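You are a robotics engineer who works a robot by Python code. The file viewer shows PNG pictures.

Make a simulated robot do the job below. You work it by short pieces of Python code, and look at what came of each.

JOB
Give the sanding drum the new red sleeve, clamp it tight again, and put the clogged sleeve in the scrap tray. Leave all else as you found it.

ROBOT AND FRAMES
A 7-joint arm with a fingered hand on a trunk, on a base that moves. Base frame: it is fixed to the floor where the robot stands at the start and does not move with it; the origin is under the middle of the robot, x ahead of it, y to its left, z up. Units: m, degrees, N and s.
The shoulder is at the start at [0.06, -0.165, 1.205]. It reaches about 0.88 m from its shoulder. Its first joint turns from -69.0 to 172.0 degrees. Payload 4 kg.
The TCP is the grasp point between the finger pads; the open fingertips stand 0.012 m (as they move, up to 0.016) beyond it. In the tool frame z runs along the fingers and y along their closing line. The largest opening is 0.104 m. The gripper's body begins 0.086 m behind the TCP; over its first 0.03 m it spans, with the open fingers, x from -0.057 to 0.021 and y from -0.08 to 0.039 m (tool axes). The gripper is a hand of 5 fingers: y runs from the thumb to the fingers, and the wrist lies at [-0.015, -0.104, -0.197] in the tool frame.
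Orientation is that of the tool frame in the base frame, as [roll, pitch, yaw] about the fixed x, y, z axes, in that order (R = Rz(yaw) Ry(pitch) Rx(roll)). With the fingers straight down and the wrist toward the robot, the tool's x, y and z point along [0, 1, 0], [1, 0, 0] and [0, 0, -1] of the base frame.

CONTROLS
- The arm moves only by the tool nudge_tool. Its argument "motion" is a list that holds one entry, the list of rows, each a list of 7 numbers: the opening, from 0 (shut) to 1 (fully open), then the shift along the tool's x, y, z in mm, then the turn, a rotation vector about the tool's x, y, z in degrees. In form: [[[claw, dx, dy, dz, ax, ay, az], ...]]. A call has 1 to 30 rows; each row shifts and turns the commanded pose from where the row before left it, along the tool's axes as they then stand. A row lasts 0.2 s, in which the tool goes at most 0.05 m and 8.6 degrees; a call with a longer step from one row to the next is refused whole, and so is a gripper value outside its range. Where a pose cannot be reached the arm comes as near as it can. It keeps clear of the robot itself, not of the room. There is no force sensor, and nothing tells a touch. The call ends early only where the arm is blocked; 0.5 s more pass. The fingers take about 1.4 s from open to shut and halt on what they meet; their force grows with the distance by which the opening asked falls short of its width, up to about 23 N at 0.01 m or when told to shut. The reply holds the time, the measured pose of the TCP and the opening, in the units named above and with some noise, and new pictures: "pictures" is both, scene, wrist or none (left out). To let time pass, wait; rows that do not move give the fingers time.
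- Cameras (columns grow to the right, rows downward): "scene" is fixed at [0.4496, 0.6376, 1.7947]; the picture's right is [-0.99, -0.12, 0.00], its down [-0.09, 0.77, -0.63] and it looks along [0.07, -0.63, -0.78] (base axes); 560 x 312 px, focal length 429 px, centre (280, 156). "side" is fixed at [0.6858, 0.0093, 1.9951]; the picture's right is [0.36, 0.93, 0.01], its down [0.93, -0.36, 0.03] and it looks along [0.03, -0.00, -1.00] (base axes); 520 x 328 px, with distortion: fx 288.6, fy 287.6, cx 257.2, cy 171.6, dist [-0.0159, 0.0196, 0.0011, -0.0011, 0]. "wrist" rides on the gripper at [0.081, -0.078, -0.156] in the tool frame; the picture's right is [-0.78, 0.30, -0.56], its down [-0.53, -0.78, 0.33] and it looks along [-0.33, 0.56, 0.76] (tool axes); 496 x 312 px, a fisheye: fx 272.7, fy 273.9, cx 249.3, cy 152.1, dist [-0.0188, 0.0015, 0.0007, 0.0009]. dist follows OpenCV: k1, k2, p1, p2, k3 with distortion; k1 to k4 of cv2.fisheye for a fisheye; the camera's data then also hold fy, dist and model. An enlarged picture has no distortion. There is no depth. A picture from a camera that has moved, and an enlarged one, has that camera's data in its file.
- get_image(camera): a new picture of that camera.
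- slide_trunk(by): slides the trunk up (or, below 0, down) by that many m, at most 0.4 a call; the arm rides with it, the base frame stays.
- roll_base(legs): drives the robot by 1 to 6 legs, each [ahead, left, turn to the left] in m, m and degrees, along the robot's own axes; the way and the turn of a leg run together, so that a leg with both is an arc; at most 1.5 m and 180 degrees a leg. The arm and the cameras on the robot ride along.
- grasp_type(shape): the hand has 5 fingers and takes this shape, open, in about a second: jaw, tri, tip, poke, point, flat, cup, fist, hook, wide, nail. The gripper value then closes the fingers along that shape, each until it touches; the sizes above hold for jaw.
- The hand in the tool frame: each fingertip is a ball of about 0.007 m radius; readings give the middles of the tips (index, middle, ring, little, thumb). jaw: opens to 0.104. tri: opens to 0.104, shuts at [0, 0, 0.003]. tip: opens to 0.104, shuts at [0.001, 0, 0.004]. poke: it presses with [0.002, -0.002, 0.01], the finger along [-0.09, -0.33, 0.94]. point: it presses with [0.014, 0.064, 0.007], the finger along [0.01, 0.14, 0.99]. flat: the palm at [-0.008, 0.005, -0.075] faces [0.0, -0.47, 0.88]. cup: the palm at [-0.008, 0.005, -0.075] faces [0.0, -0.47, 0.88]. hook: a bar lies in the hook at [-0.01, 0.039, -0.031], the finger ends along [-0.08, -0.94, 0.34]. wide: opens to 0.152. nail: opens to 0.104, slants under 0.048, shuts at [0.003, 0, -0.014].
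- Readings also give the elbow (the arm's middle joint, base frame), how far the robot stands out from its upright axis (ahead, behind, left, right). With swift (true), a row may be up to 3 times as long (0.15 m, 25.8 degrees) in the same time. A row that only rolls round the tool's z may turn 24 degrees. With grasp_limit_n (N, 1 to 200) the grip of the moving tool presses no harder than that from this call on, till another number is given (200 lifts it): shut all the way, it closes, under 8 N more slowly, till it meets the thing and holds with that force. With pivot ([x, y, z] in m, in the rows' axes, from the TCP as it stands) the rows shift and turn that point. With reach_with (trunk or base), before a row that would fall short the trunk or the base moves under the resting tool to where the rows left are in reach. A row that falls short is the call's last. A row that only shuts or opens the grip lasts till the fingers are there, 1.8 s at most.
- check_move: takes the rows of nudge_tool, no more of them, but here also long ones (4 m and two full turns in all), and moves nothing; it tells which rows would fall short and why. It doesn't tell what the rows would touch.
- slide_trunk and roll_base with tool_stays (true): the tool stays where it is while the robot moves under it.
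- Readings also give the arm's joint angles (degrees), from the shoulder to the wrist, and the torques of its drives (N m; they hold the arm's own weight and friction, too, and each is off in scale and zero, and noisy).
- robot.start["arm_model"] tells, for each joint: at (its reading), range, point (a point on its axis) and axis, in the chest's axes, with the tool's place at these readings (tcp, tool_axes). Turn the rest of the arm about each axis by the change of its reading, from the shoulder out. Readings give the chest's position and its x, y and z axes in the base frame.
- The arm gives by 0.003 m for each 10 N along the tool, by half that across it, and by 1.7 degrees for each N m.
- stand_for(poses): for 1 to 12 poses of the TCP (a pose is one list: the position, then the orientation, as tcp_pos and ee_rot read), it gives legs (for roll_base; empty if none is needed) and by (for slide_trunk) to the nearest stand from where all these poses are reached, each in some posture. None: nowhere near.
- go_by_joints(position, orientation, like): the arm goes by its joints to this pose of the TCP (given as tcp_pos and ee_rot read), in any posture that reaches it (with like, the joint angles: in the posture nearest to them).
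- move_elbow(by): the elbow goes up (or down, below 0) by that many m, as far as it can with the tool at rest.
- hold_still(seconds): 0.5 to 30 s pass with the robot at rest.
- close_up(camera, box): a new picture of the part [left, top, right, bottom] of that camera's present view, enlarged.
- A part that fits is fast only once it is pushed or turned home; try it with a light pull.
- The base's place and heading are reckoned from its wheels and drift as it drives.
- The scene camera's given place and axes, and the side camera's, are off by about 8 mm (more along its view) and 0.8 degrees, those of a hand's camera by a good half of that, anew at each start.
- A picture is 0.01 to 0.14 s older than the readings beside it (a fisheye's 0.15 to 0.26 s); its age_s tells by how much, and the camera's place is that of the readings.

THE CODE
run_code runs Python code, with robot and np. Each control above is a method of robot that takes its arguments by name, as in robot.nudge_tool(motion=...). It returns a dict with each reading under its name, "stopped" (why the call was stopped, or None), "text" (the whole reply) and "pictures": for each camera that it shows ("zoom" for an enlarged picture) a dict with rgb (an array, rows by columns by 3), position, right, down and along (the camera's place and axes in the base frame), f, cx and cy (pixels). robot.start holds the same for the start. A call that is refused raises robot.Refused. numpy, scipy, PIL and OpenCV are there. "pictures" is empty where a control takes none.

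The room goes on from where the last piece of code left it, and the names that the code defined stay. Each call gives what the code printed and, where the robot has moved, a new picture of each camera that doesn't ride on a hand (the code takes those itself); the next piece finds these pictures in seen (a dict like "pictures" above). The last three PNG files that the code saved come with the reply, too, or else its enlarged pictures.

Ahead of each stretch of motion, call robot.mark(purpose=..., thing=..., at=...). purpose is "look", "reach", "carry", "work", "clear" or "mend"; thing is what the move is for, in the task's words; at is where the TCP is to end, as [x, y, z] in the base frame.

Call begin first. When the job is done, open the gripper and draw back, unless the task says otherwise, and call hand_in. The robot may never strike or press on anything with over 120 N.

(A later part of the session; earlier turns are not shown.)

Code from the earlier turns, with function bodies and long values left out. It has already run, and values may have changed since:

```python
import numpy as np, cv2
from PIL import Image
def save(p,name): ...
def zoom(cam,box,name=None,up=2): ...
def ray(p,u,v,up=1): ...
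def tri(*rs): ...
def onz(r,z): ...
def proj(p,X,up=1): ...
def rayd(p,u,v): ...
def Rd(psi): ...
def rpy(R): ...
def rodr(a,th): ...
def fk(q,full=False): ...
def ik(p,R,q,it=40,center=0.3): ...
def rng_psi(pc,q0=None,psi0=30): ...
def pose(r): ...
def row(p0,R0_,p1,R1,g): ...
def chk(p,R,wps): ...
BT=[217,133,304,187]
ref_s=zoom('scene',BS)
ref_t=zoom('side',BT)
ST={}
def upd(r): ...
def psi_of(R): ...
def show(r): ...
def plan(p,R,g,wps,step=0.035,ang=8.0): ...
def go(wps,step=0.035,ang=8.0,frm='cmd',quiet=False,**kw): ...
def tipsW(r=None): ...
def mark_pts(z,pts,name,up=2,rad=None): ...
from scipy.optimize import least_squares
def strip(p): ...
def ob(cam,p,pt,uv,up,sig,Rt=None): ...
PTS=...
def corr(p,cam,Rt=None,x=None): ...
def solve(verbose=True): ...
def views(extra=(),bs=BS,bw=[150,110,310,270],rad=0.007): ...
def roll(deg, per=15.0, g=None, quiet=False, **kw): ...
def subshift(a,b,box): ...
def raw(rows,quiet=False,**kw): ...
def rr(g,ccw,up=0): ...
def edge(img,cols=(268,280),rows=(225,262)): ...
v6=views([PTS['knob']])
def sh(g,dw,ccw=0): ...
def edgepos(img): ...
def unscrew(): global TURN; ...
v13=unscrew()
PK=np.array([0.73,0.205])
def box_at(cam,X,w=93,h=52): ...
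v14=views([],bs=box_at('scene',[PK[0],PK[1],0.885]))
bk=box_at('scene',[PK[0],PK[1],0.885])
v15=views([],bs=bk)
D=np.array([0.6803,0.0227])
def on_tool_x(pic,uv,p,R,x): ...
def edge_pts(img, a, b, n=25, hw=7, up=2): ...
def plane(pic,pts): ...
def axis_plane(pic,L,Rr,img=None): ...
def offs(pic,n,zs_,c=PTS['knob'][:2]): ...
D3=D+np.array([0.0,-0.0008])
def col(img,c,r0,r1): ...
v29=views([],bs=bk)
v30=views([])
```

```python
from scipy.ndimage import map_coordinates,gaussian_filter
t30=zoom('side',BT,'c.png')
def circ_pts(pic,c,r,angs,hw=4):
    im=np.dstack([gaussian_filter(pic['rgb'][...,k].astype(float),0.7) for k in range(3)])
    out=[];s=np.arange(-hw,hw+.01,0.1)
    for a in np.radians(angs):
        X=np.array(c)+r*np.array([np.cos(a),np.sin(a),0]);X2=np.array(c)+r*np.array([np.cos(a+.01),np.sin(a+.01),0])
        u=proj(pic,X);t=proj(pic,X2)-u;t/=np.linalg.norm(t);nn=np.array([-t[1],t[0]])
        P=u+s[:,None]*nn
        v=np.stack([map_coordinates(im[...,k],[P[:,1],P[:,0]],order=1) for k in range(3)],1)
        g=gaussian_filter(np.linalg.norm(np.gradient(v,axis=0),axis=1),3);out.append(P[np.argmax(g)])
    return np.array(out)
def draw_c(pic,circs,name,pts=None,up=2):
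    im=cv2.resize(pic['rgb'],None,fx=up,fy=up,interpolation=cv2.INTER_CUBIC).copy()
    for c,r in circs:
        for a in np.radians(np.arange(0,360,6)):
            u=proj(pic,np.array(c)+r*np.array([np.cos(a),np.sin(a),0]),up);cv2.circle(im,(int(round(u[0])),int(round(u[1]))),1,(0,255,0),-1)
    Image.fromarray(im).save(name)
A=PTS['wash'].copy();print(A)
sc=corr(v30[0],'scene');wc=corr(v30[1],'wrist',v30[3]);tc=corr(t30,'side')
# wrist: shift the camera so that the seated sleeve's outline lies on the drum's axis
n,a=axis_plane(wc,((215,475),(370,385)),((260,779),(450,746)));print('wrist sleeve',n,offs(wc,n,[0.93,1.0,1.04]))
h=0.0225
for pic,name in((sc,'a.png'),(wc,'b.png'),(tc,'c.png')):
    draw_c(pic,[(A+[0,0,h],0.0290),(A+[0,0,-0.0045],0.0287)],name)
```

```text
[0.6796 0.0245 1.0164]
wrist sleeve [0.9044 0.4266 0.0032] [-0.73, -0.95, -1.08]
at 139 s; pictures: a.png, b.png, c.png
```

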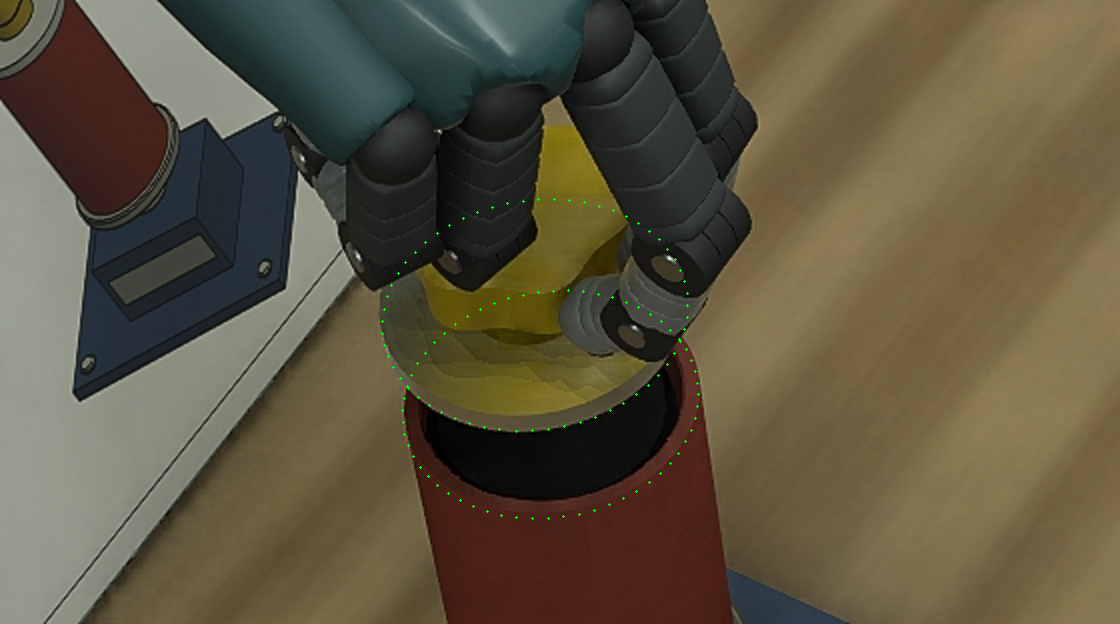

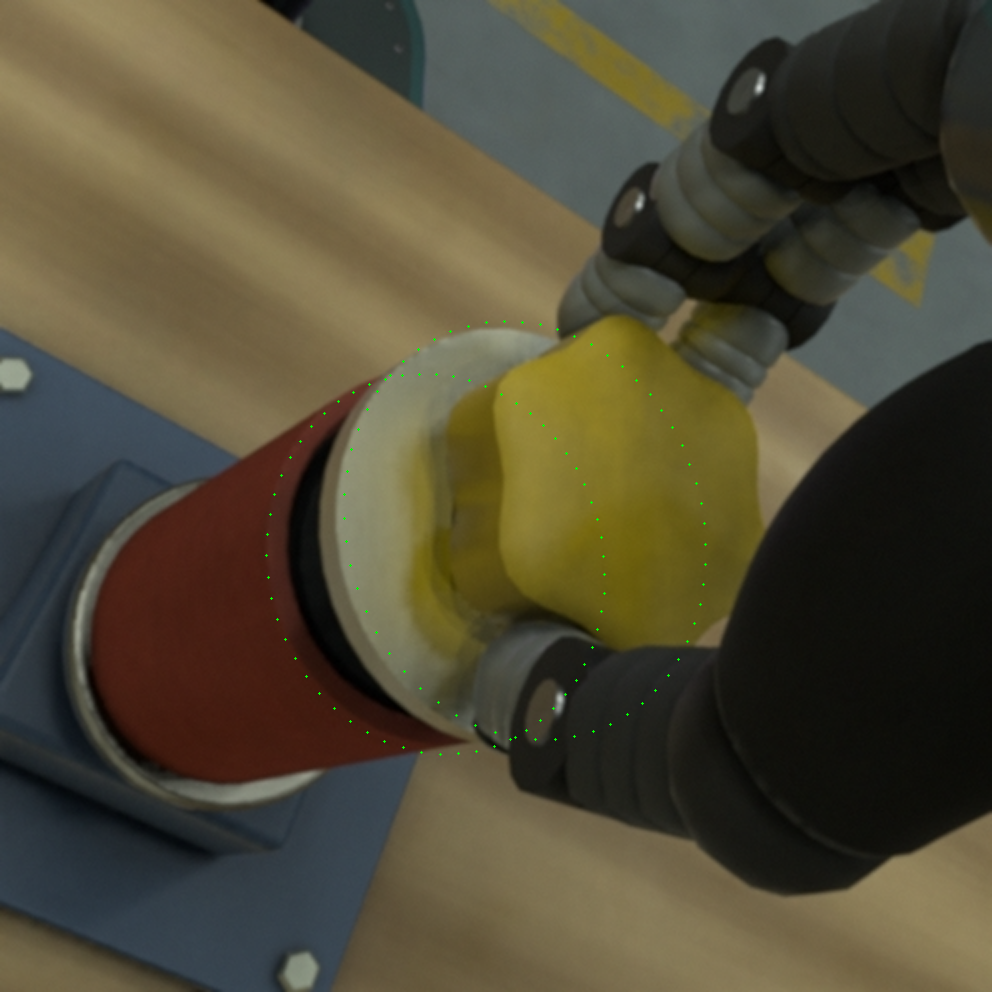

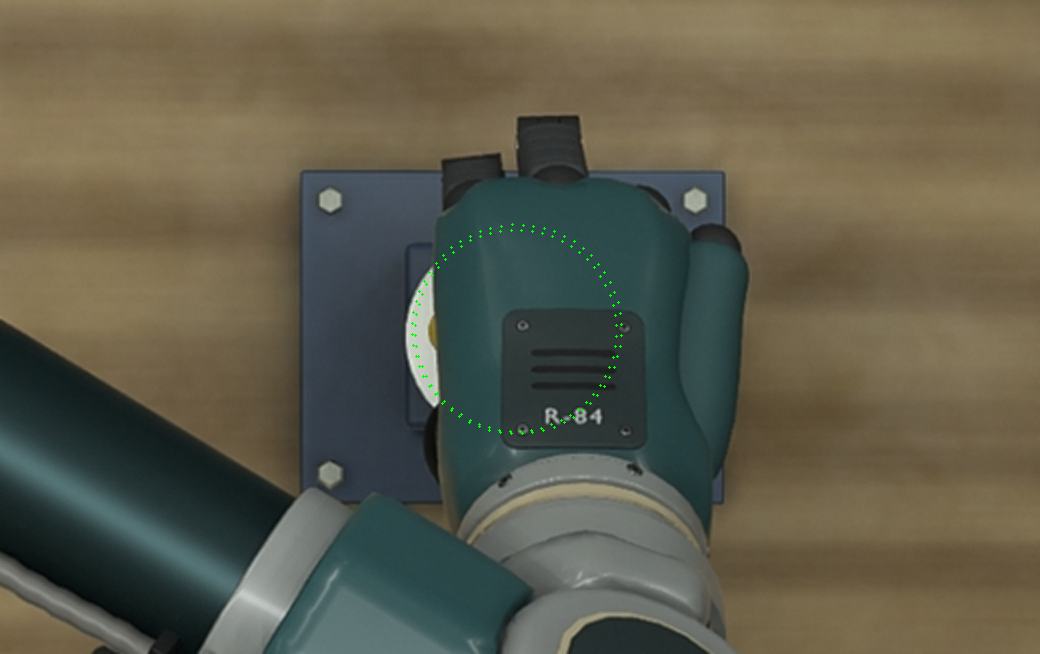

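```python
def fit_c(items,c0,r,fixz=None,fitr=False,it=3):
    c=np.array(c0,float);rr_=r
    for k in range(it):
        P=[(pic,circ_pts(pic,c,rr_,angs,hw=(5 if k==0 else 2.5))) for pic,angs in items]
        def res(x):
            z=c0[2] if fixz else x[2];R_=x[3] if fitr else r;o=[]
            for pic,pts in P:
                for u in pts:
                    X=onz(ray(pic,*u),z);o.append((np.linalg.norm(X[:2]-x[:2])-R_)*1000)
            return np.r_[o,(x[2]-c0[2])*10,(x[3]-r)*10]
        s=least_squares(res,np.r_[c,rr_],loss='soft_l1',f_scale=0.15,x_scale=1e-3);c=s.x[:3];rr_=s.x[3] if fitr else r
    return c,rr_,np.median(np.abs(s.fun))
rs,rt=corr(ref_s,'scene'),corr(ref_t,'side')
c0,r0,e=fit_c([(rt,np.arange(110,320,5))],A,0.029,fixz=True,fitr=True);print('ref side',c0,r0,e)
aS=np.arange(15,150,4);aT=np.arange(210,290,3)
c1,r1,e=fit_c([(rs,aS),(rt,aT)],A,r0);print('ref both',c1,e)
c2,r2,e=fit_c([(sc,np.arange(15,135,4)),(tc,aT)],A+[0.001,-0.002,0.024],r0);print('now both',c2,e,(c2-c1)*1000)
c3,r3,e=fit_c([(tc,aT)],c2,r0,fixz=True);print('now side',c3,(c3-c0)*1000)
draw_c(sc,[(c2,r0)],'a.png');draw_c(tc,[(c2,r0)],'b.png')
```

```text
ref side [0.6803 0.0241 1.0164] 0.02939997785842294 0.10598220723292105
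ref both [0.6801 0.024  1.0187] 0.13370135359112856
now both [0.6807 0.0225 1.0416] 0.13840738053420495 [ 0.632  -1.5967 22.9059]
now side [0.6811 0.0224 1.0416] [ 0.7895 -1.7069 25.1475]
at 139 s; pictures: a.png, b.png
```

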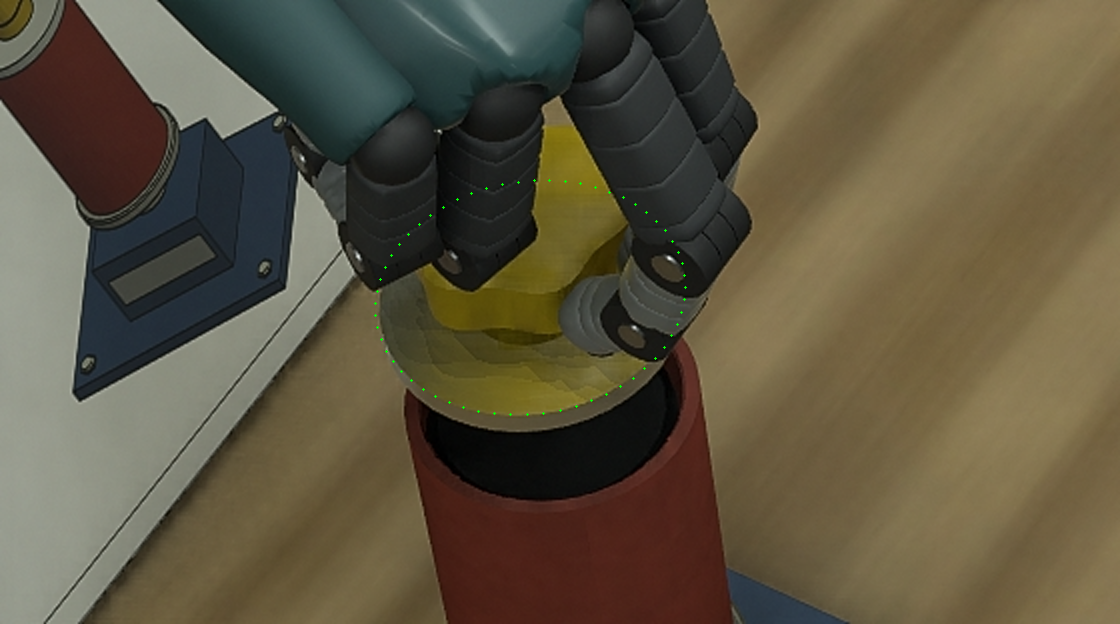

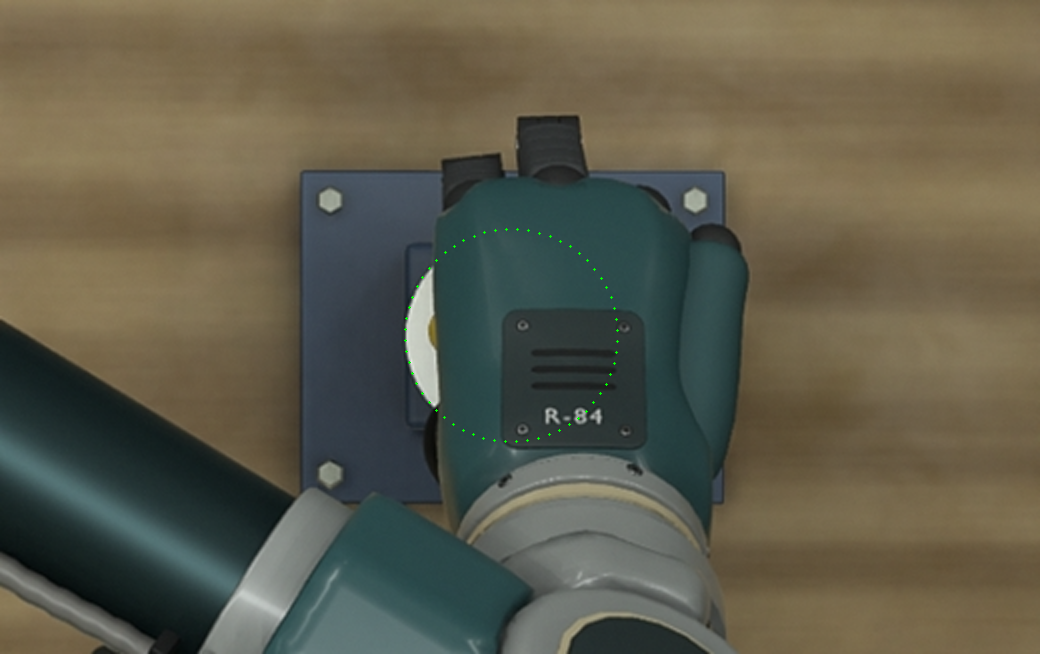

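```python
D4=D+np.array([-0.0007,0.00165])
r=go([([D4[0],D4[1],1.058],Rd(158.6),0),([D4[0],D4[1],1.049],Rd(158.6),0,0.003),([D4[0],D4[1],1.049],Rd(158.6),0)])
def meas(hguess,angs=np.arange(15,135,4)):
    v=views([]);t=zoom('side',BT)
    c,_,e=fit_c([(corr(v[0],'scene'),angs),(corr(t,'side'),aT)],c1+[0,0,hguess],r0)
    print('washer vs tight, mm',(c-c1)*1000,'fit',round(e,2));draw_c(corr(v[0],'scene'),[(c,r0)],'a.png')
    return v
v31=meas(0.010)
```

```text
t 139.8 stopped None p [0.6807 0.0245 1.0481] psi 158.3 zaxis [ 0.0003 -0.0039 -1.    ] w 0.0325
  tips [[0.0087, 0.0233, 0.0035], [-0.009, 0.0234, 0.0039], [-0.0242, -0.0052, -0.0655], [-0.0372, -0.0059, -0.0698], [0.0009, -0.0266, 0.0026]]
  q [96.9, 40.9, -93.5, 79.2, 128.0, -109.2, -113.5] tau [23.03, 0.41, 6.19, -0.73, 0.5, -0.22, -0.09] chest [0.19, 0.19, 1.2052]
  err mm [ 1.1   0.15 -0.9 ] deg [-0.2228 -0.0195 -0.2998] rows 5
washer vs tight, mm [ 0.204   0.3153 10.2716] fit 0.14
at 140 s; pictures: scene, side, b.png, a.png
```

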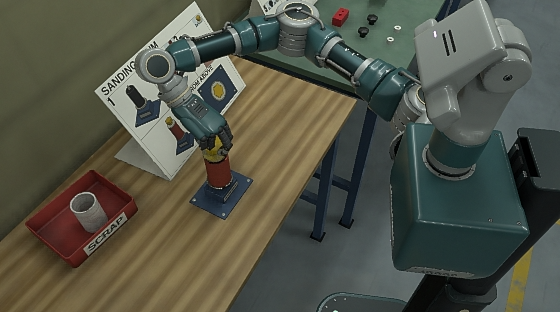

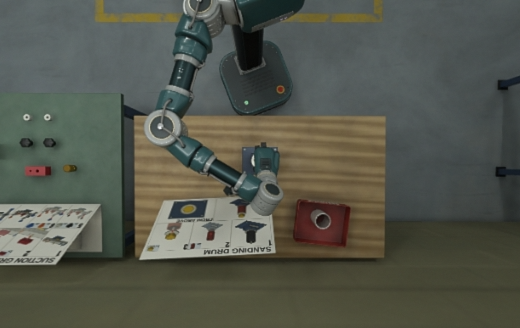

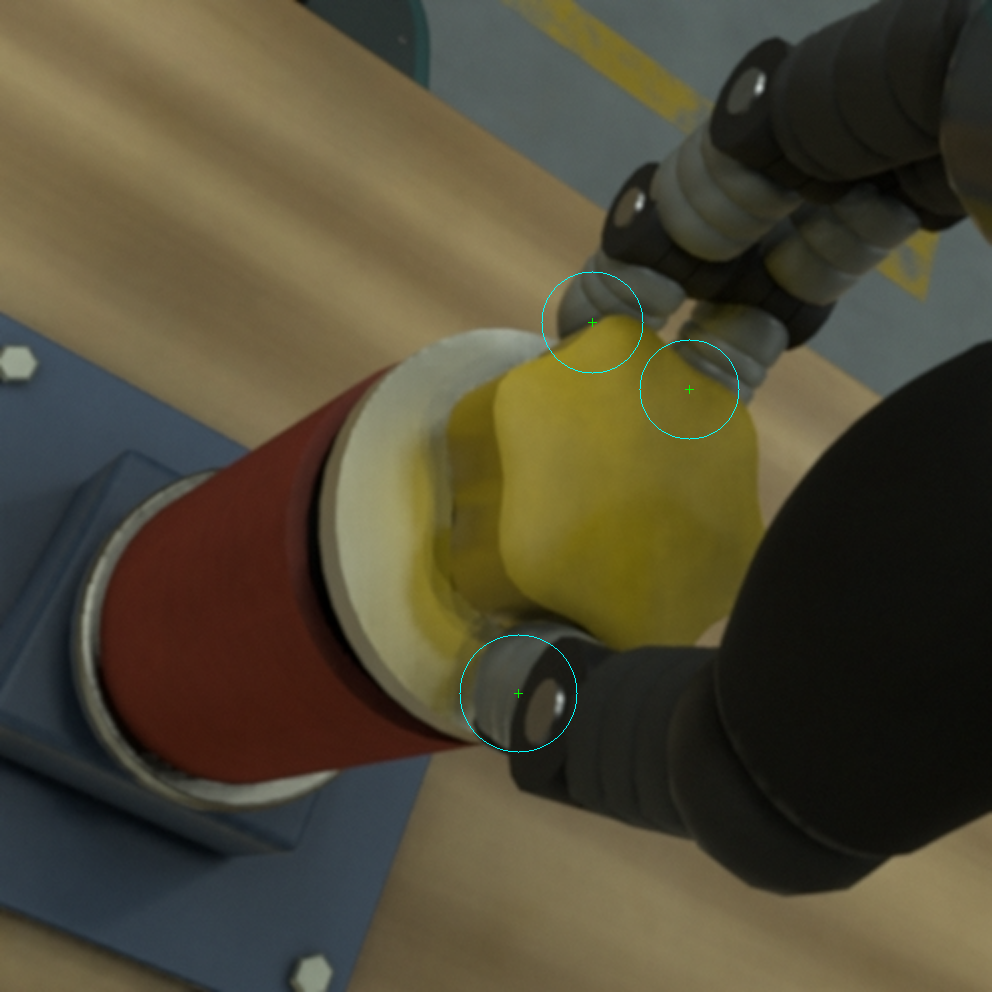

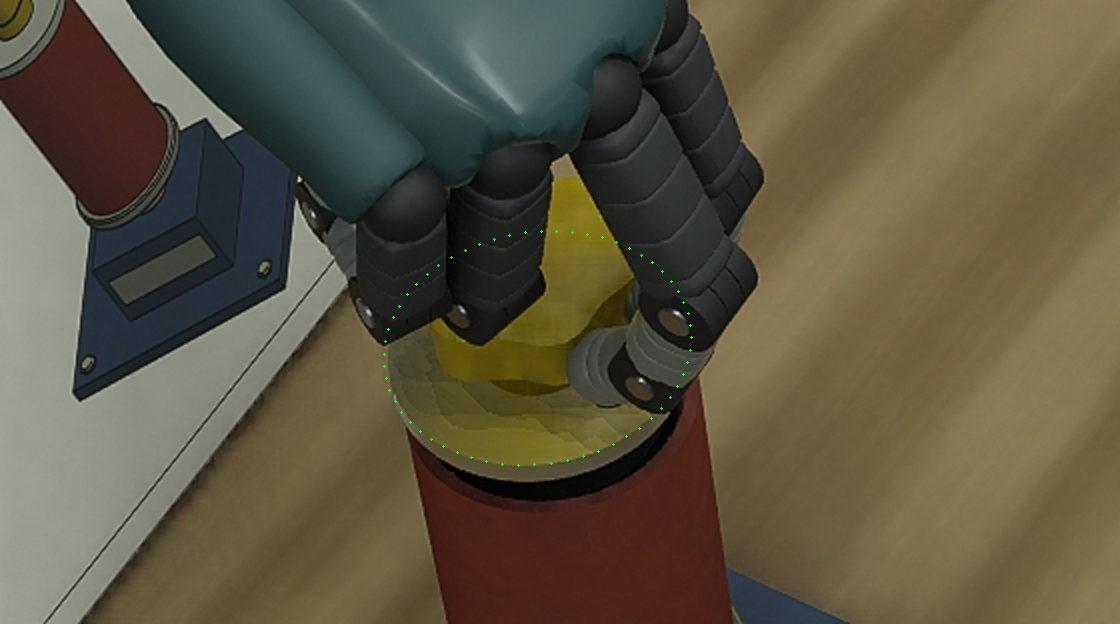

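```python
robot.mark(purpose='work',thing='clamp knob of the sanding drum',at=[D[0],D[1],1.0435])
c=ST['cp'].copy()
r=go([(c+[0,0,-0.0046],Rd(158.6),0,0.0023),([D[0],D[1],c[2]-0.0055],Rd(94.6),0)],quiet=True) if False else None
rows,p1,R1,_=plan(ST['cp'],ST['cR'],0,[(c+[-0.0002,-0.0003,-0.0046],Rd(158.6),0,0.0024),([D[0],D[1],c[2]-0.0055],Rd(94.6),0)])
r=raw(rows+[rr(0,-16)]*11+[rr(0,0)])
v32=views([]);print(edge(v32[0]['rgb'],cols=(296,304)));print(edge(v6[0]['rgb'],cols=(296,304)))
def meas_s(v,hguess,angs):
    # on the stud the washer stays on the axis: fit its height only
    pic=corr(v[0],'scene');c=c1+[0,0,hguess]
    for k in range(3):
        pts=circ_pts(pic,c,r0,angs,hw=(4 if k==0 else 2))
        f=lambda z:[(np.linalg.norm(onz(ray(pic,*u),z[0])[:2]-c1[:2])-r0)*1000 for u in pts]
        c[2]=least_squares(f,[c[2]],loss='soft_l1',f_scale=0.15,x_scale=1e-3).x[0]
    draw_c(pic,[(c,r0)],'a.png');return (c[2]-c1[2])*1000
aB=np.r_[np.arange(40,85,4),np.arange(125,165,4)]
print('ref',meas_s((ref_s,),0,aB),'v6 (0.75)',meas_s(v6,0.0007,aB),'now',meas_s(v32,0.0068,aB))
```

```text
t 144.4 stopped None p [0.6813 0.024  1.0459] psi -81.6 zaxis [ 0.002  -0.0015 -1.    ] w 0.0329
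  tips [[0.0081, 0.0228, 0.0039], [-0.0097, 0.0232, 0.0027], [-0.0242, -0.0052, -0.0655], [-0.0372, -0.0059, -0.0698], [-0.0023, -0.0267, 0.0034]]
  q [116.6, 34.8, -116.5, 109.4, 88.4, -105.6, 149.0] tau [17.92, -0.37, 4.41, -2.51, -0.73, -0.27, -0.04] chest [0.1895, 0.1907, 1.2065]
  err mm [1.  1.3 2.4] deg [-0.0841 -0.1137 -0.2001]
[115, 117, 116, 116, 118, 110, 98, 86, 73, 74, 76, 76, 77, 81, 68, 45, 20, 6, 5, 16, 22, 34, 37, 35, 34, 35, 40, 46, 46, 46, 46, 46, 46, 46, 46, 47, 46]
[104, 107, 112, 113, 112, 116, 115, 115, 115, 116, 116, 118, 118, 118, 119, 117, 98, 79, 63, 65, 67, 68, 69, 70, 62, 58, 79, 99, 101, 101, 102, 104, 106, 107, 107, 107, 107]
ref 0.15541118794981656 v6 (0.75) 0.9411137396695413 now 6.616427103337763
at 144 s; pictures: scene, side, b.png, a.png
```

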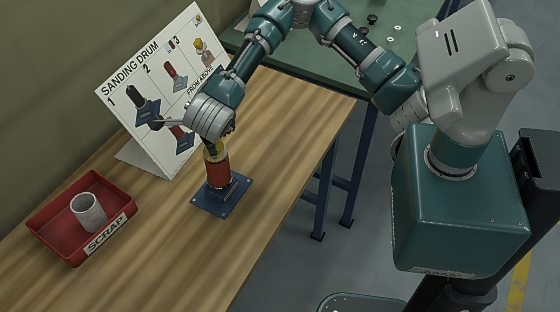

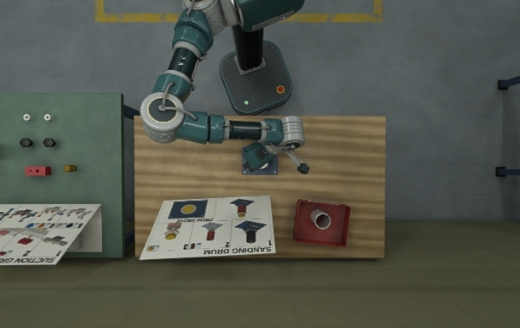

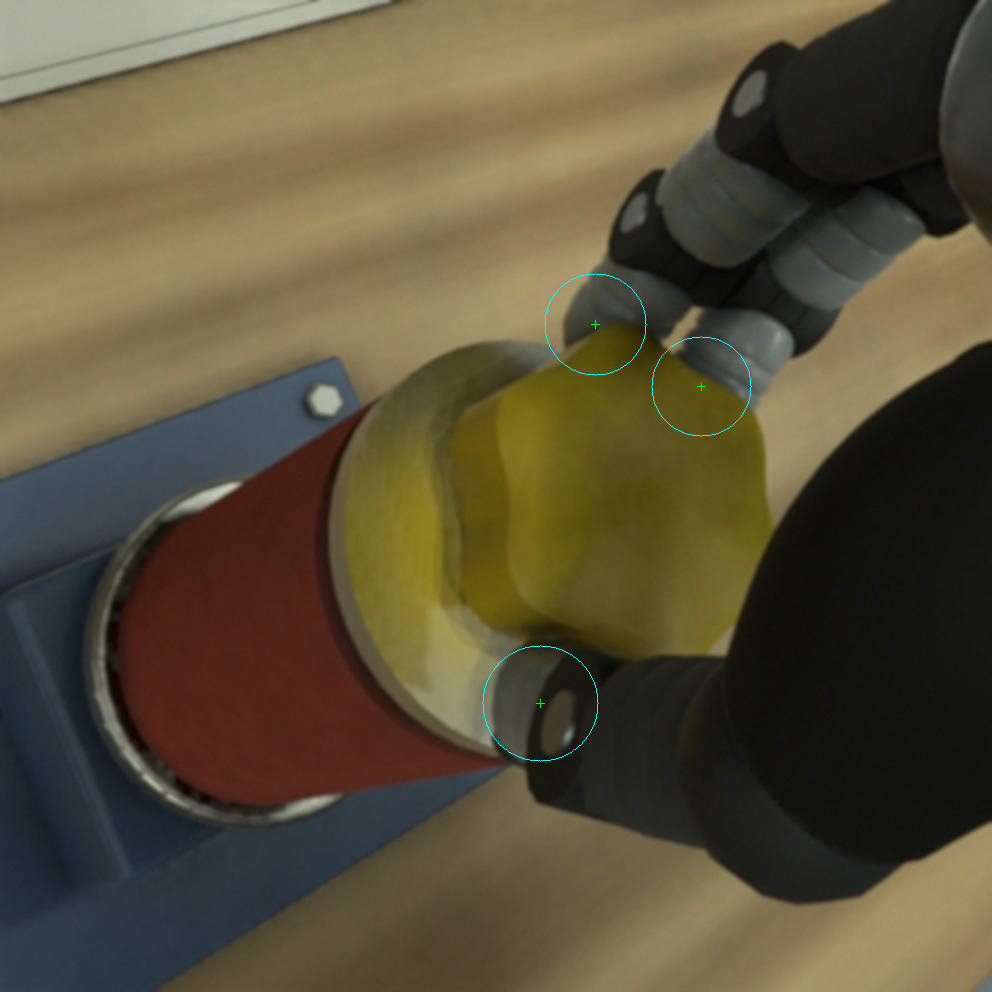

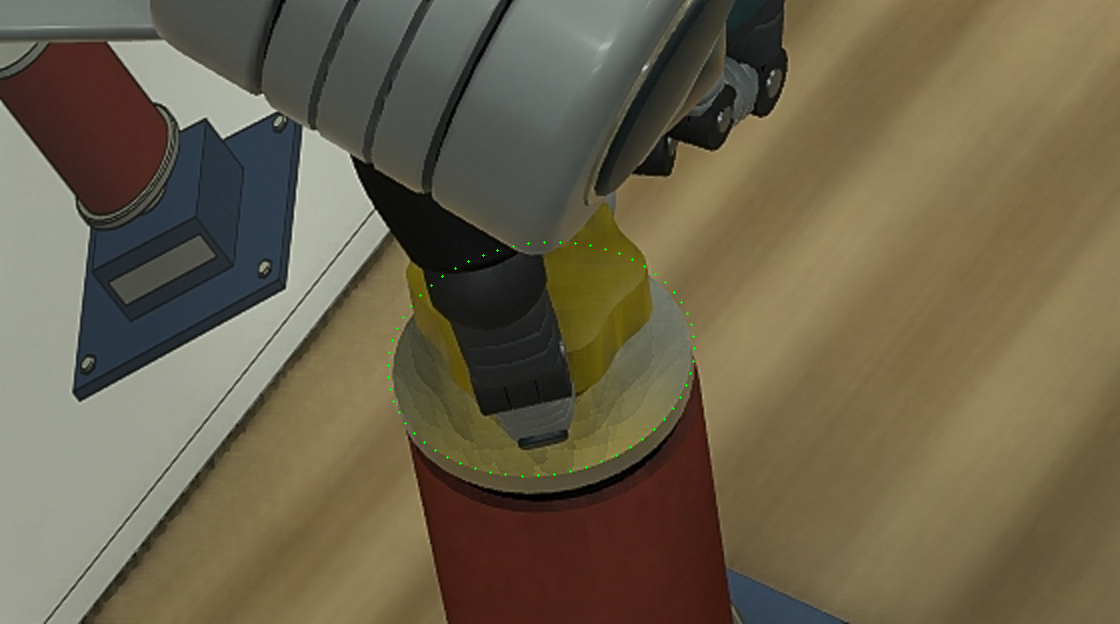

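```python
H=6.45
def back(zc,deg=240):
    dz=(zc-ST['cp'][2])*1000
    n=int(np.ceil((deg-8-16)/22));per=(deg-24)/n
    return raw([rr(0.62,0),rr(0.62,8,dz)]+[rr(0.62,per)]*n+[rr(0.55,16)],quiet=True)
def screw():
    global H
    back(1.0392+H/1000)
    r=raw([rr(0,0),rr(0,-8,-0.5)]+[rr(0,-16)]*14+[rr(0,-8,-0.5)])
    v=views([]);h=meas_s(v,(H-1)/1000,aB)-0.15;print('height over tight %.2f (was %.2f)'%(h,H));H=h
    return v
v33=screw()
```

```text
t 153.7 stopped None p [0.6818 0.0241 1.0451] psi -81.7 zaxis [ 0.0089 -0.0005 -1.    ] w 0.032
  tips [[0.0091, 0.0227, 0.0044], [-0.0092, 0.0243, 0.0039], [-0.0247, -0.0047, -0.0658], [-0.037, -0.0051, -0.0712], [-0.0002, -0.0256, 0.0025]]
  q [117.4, 34.5, -117.2, 109.6, 88.8, -105.0, 149.4] tau [20.42, 0.01, 4.74, -3.44, -0.93, -1.26, -0.01] chest [0.1907, 0.1905, 1.2048]
  err mm [1.5  1.4  0.45] deg [-0.0254 -0.5093 -0.3004]
height over tight 5.52 (was 6.45)
at 154 s; pictures: scene, side, b.png, a.png
```

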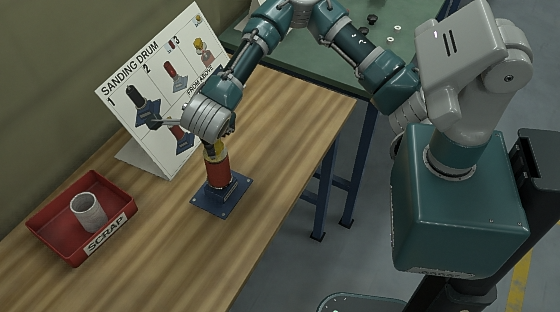

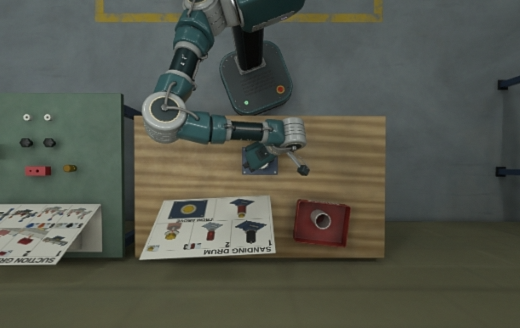

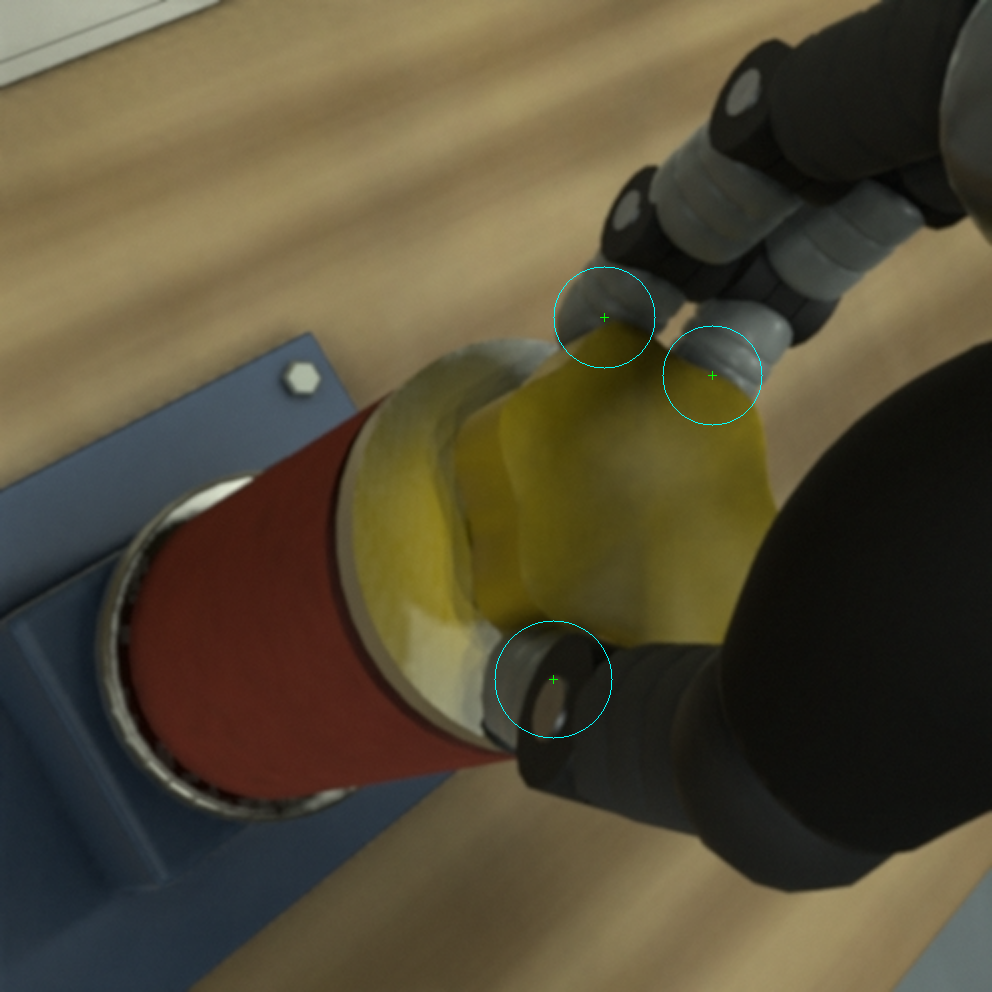

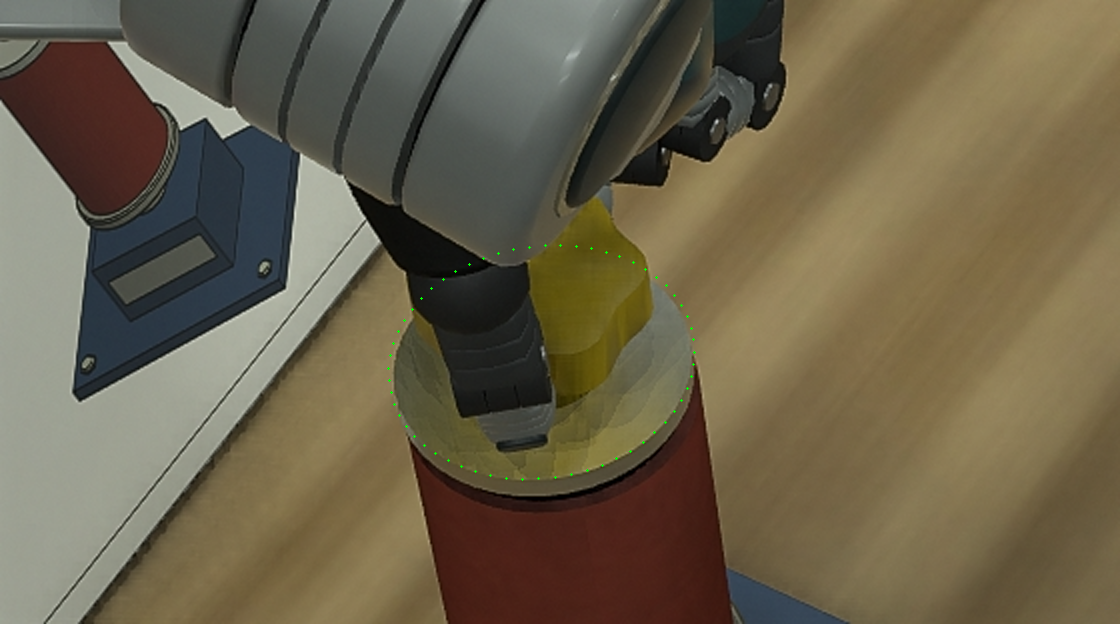

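```python
for i in range(4):
    h0=H;v34=screw()
    if not 0.7<h0-H<1.3 or ST['r']['stopped']: print('odd stroke');break
```

```text
t 162.4 stopped None p [0.6812 0.0236 1.0436] psi -81.6 zaxis [ 0.0106 -0.0002 -0.9999] w 0.0333
  tips [[0.0096, 0.022, 0.0035], [-0.0092, 0.0239, 0.0041], [-0.026, -0.0053, -0.0666], [-0.0367, -0.0045, -0.0699], [0.0001, -0.0261, 0.003]]
  q [117.2, 34.7, -117.1, 109.9, 88.4, -104.9, 149.4] tau [20.02, -0.02, 4.57, -3.89, -1.13, -1.25, 0.02] chest [0.1911, 0.1907, 1.2041]
  err mm [ 0.9     0.9    -0.1163] deg [-0.0102 -0.6082 -0.2005]
height over tight 4.57 (was 5.52)
t 171.6 stopped None p [0.6815 0.0232 1.0437] psi -81.5 zaxis [ 0.0074 -0.0024 -1.    ] w 0.0316
  tips [[0.0084, 0.0222, 0.0035], [-0.0089, 0.0242, 0.0047], [-0.0251, -0.0053, -0.065], [-0.0371, -0.0059, -0.0707], [-0.0015, -0.026, 0.0027]]
  q [117.0, 34.6, -117.1, 109.6, 88.5, -105.0, 149.3] tau [19.07, -0.21, 4.17, -2.95, -0.6, -1.11, -0.05] chest [0.1917, 0.1913, 1.2056]
  err mm [1.2    0.5    0.9345] deg [-0.1383 -0.4253 -0.1007]
height over tight 3.53 (was 4.57)
t 180.4 stopped None p [0.6832 0.0234 1.0418] psi -81.6 zaxis [ 0.0072 -0.0007 -1.    ] w 0.0314
  tips [[0.0093, 0.0217, 0.0045], [-0.0086, 0.0237, 0.0038], [-0.0253, -0.0042, -0.0647], [-0.037, -0.0058, -0.071], [-0.0022, -0.0268, 0.0033]]
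  q [117.1, 34.5, -117.4, 109.6, 88.5, -104.7, 149.3] tau [18.4, 0.04, 3.92, -3.03, -0.49, -1.06, -0.04] chest [0.1901, 0.1906, 1.2056]
  err mm [2.9    0.7    0.0699] deg [-0.0398 -0.4104 -0.2003]
height over tight 2.57 (was 3.53)
t 189.2 stopped None p [0.6826 0.0225 1.041 ] psi -81.3 zaxis [ 0.0084  0.003  -1.    ] w 0.0316
  tips [[0.0099, 0.0226, 0.0039], [-0.0104, 0.0237, 0.0039], [-0.0243, -0.0041, -0.0654], [-0.0371, -0.0046, -0.0717], [-0.0026, -0.0254, 0.0029]]
  q [117.0, 34.6, -117.6, 109.9, 88.3, -104.4, 149.4] tau [20.12, 0.58, 4.56, -4.04, -1.14, -1.18, 0.01] chest [0.1898, 0.192, 1.2046]
  err mm [ 2.3   -0.2    0.235] deg [ 0.1741 -0.4793  0.1004]
height over tight 1.60 (was 2.57)
at 189 s; pictures: scene, side, b.png, a.png
```

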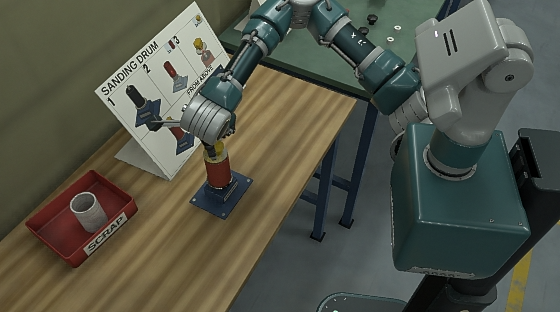

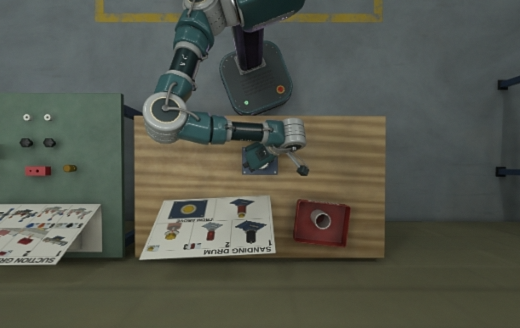

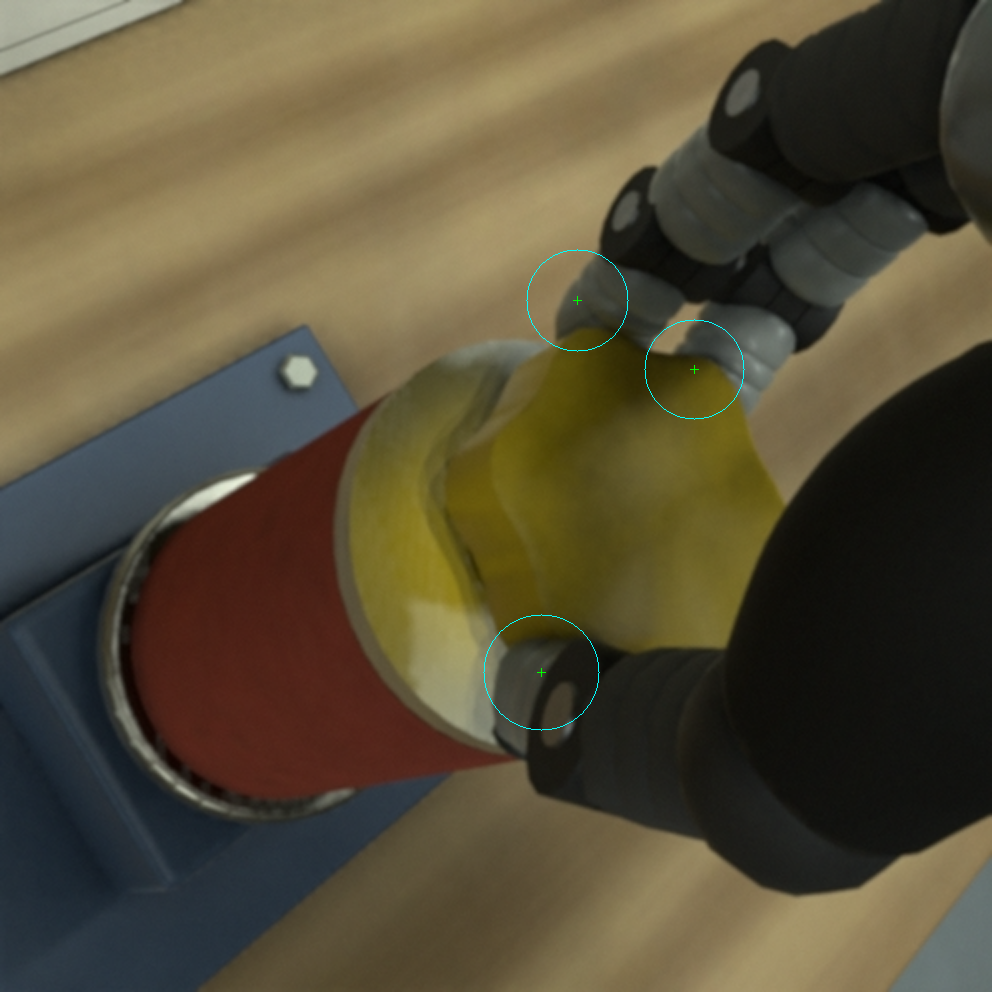

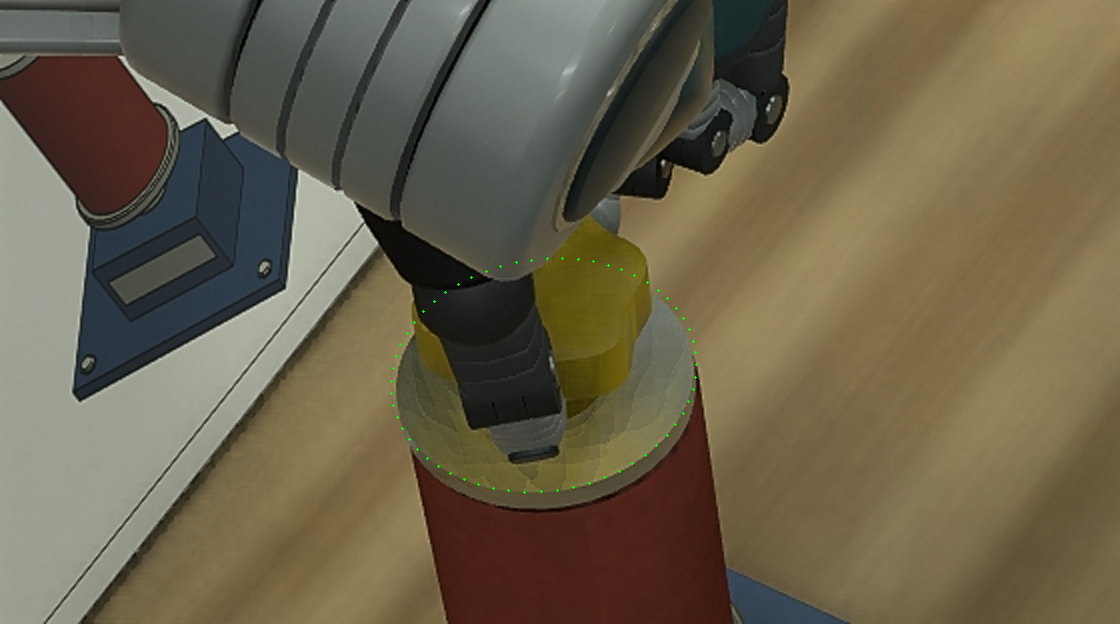

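```python
def star(c,ph,z):
    a=np.radians(np.arange(0,360,3));r=0.02085+0.0016*np.cos(6*(a-np.radians(ph)))
    return np.c_[c[0]+r*np.cos(a),c[1]+r*np.sin(a),np.full(len(a),z)],np.degrees(a)
KT=PTS['knob']+(c1-PTS['wash'])*[1,1,0]
def phase(pic,h,arange,name=None,dz=0.0):
    im=np.dstack([gaussian_filter(pic['rgb'][...,k].astype(float),0.8) for k in range(3)])
    G=np.sqrt(sum(np.gradient(im[...,k],axis=ax)**2 for k in range(3) for ax in(0,1)));G=np.minimum(G,12)
    best=[]
    for ph in np.arange(0,60,0.5):
      for ddz in(-0.0006,0,0.0006):
        X,a=star(KT,ph,KT[2]+h+ddz+dz);m=np.zeros(len(a),bool)
        for lo,hi in arange:m|=((a-lo)%360)<=(hi-lo)
        u=proj(pic,X[m]);best.append((map_coordinates(G,[u[:,1],u[:,0]],order=1).mean(),ph,ddz))
    b=max(best)
    if name:
        o=cv2.resize(pic['rgb'],None,fx=2,fy=2,interpolation=cv2.INTER_CUBIC).copy()
        for u in proj(pic,star(KT,b[1],KT[2]+h+b[2]+dz)[0],2):cv2.circle(o,(int(round(u[0])),int(round(u[1]))),1,(0,255,0),-1)
        Image.fromarray(o).save(name)
    return b
print('ref',phase(rs,0,[(0,360)],'a.png'))
print('v32',phase(corr(v32[0],'scene'),0.00645,[(130,235)]))
print('now',phase(corr(v34[0],'scene'),0.0016,[(130,235)],'b.png'))
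```

```text
ref (np.float64(11.866711096778923), np.float64(9.0), 0)
v32 (np.float64(10.193091346185795), np.float64(10.0), -0.0006)
now (np.float64(8.21943064228758), np.float64(25.5), 0)
at 189 s; pictures: a.png, b.png
```

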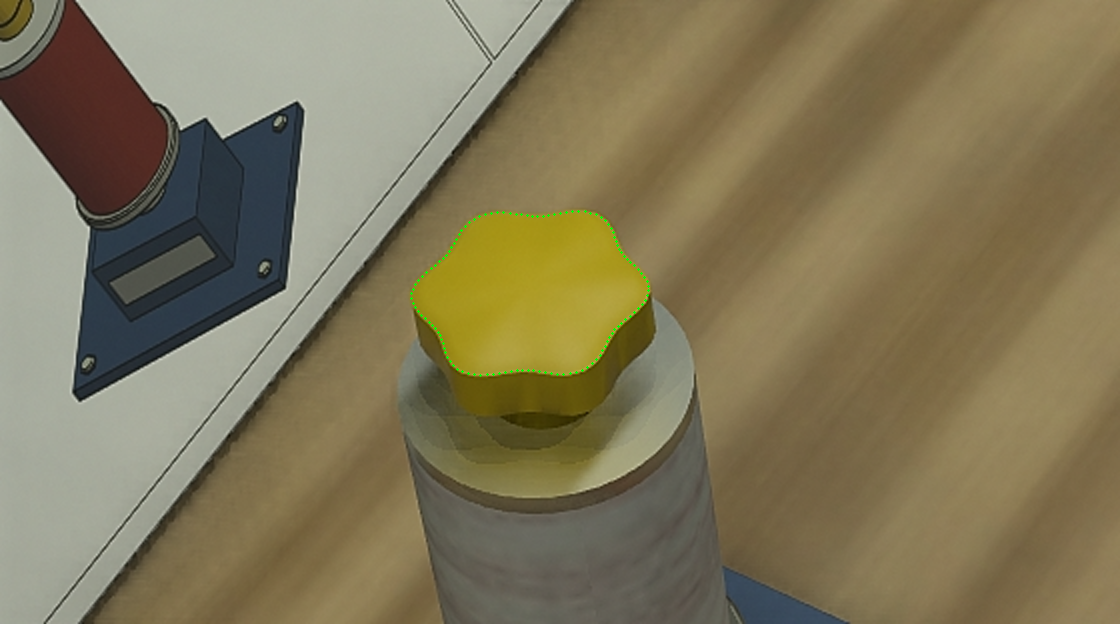

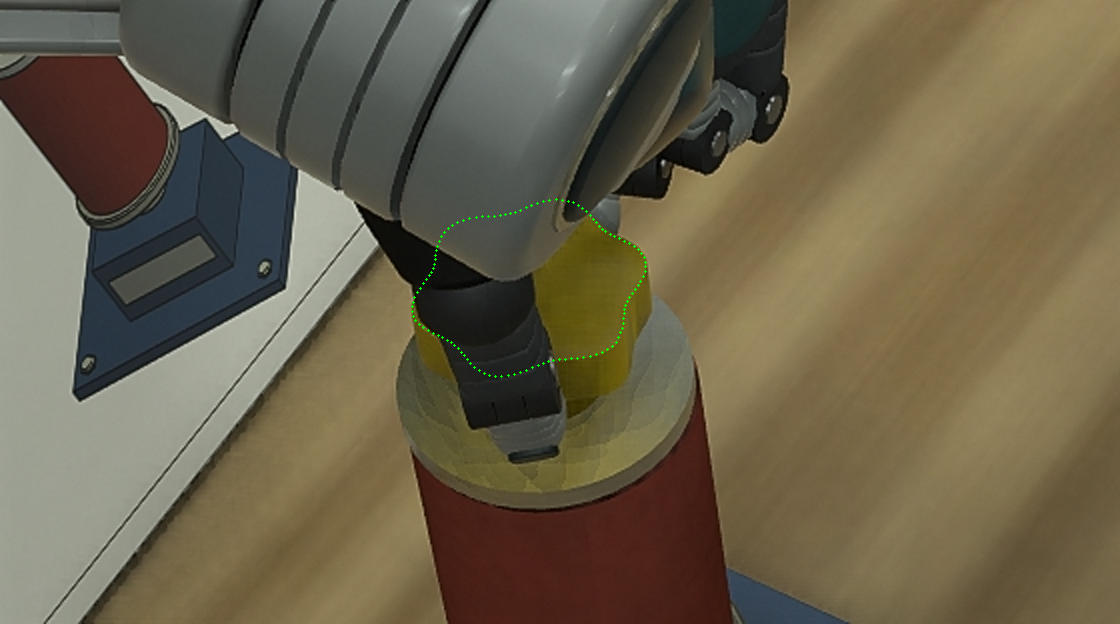

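```python
back(1.0392+H/1000,deg=256)
r=raw([rr(0,0),rr(0,-8,-0.5)]+[rr(0,-16)]*14+[rr(0,-8,-0.5)])
v35=views([]);H=meas_s(v35,0.0006,aB)-0.15;print(H,phase(corr(v35[0],'scene'),H/1000,[(130,235)],'a.png'))
```

```text
t 198.5 stopped None p [0.6829 0.0255 1.0391] psi -65.9 zaxis [ 0.0042  0.0076 -1.    ] w 0.0317
  tips [[0.0094, 0.0225, 0.0035], [-0.0083, 0.0247, 0.004], [-0.0253, -0.0053, -0.0658], [-0.037, -0.006, -0.0696], [-0.0018, -0.0255, 0.0031]]
  q [118.6, 38.1, -118.1, 115.8, 81.1, -99.4, 137.7] tau [19.33, 0.1, 4.22, -3.41, -0.72, -1.48, -0.1] chest [0.1912, 0.1924, 1.2056]
  err mm [ 2.6     2.8    -0.6985] deg [ 0.4382 -0.2407 -0.4989]
0.6992970085509643 (np.float64(7.341071896685412), np.float64(33.0), -0.0006)
at 199 s; pictures: scene, side, b.png, a.png
```

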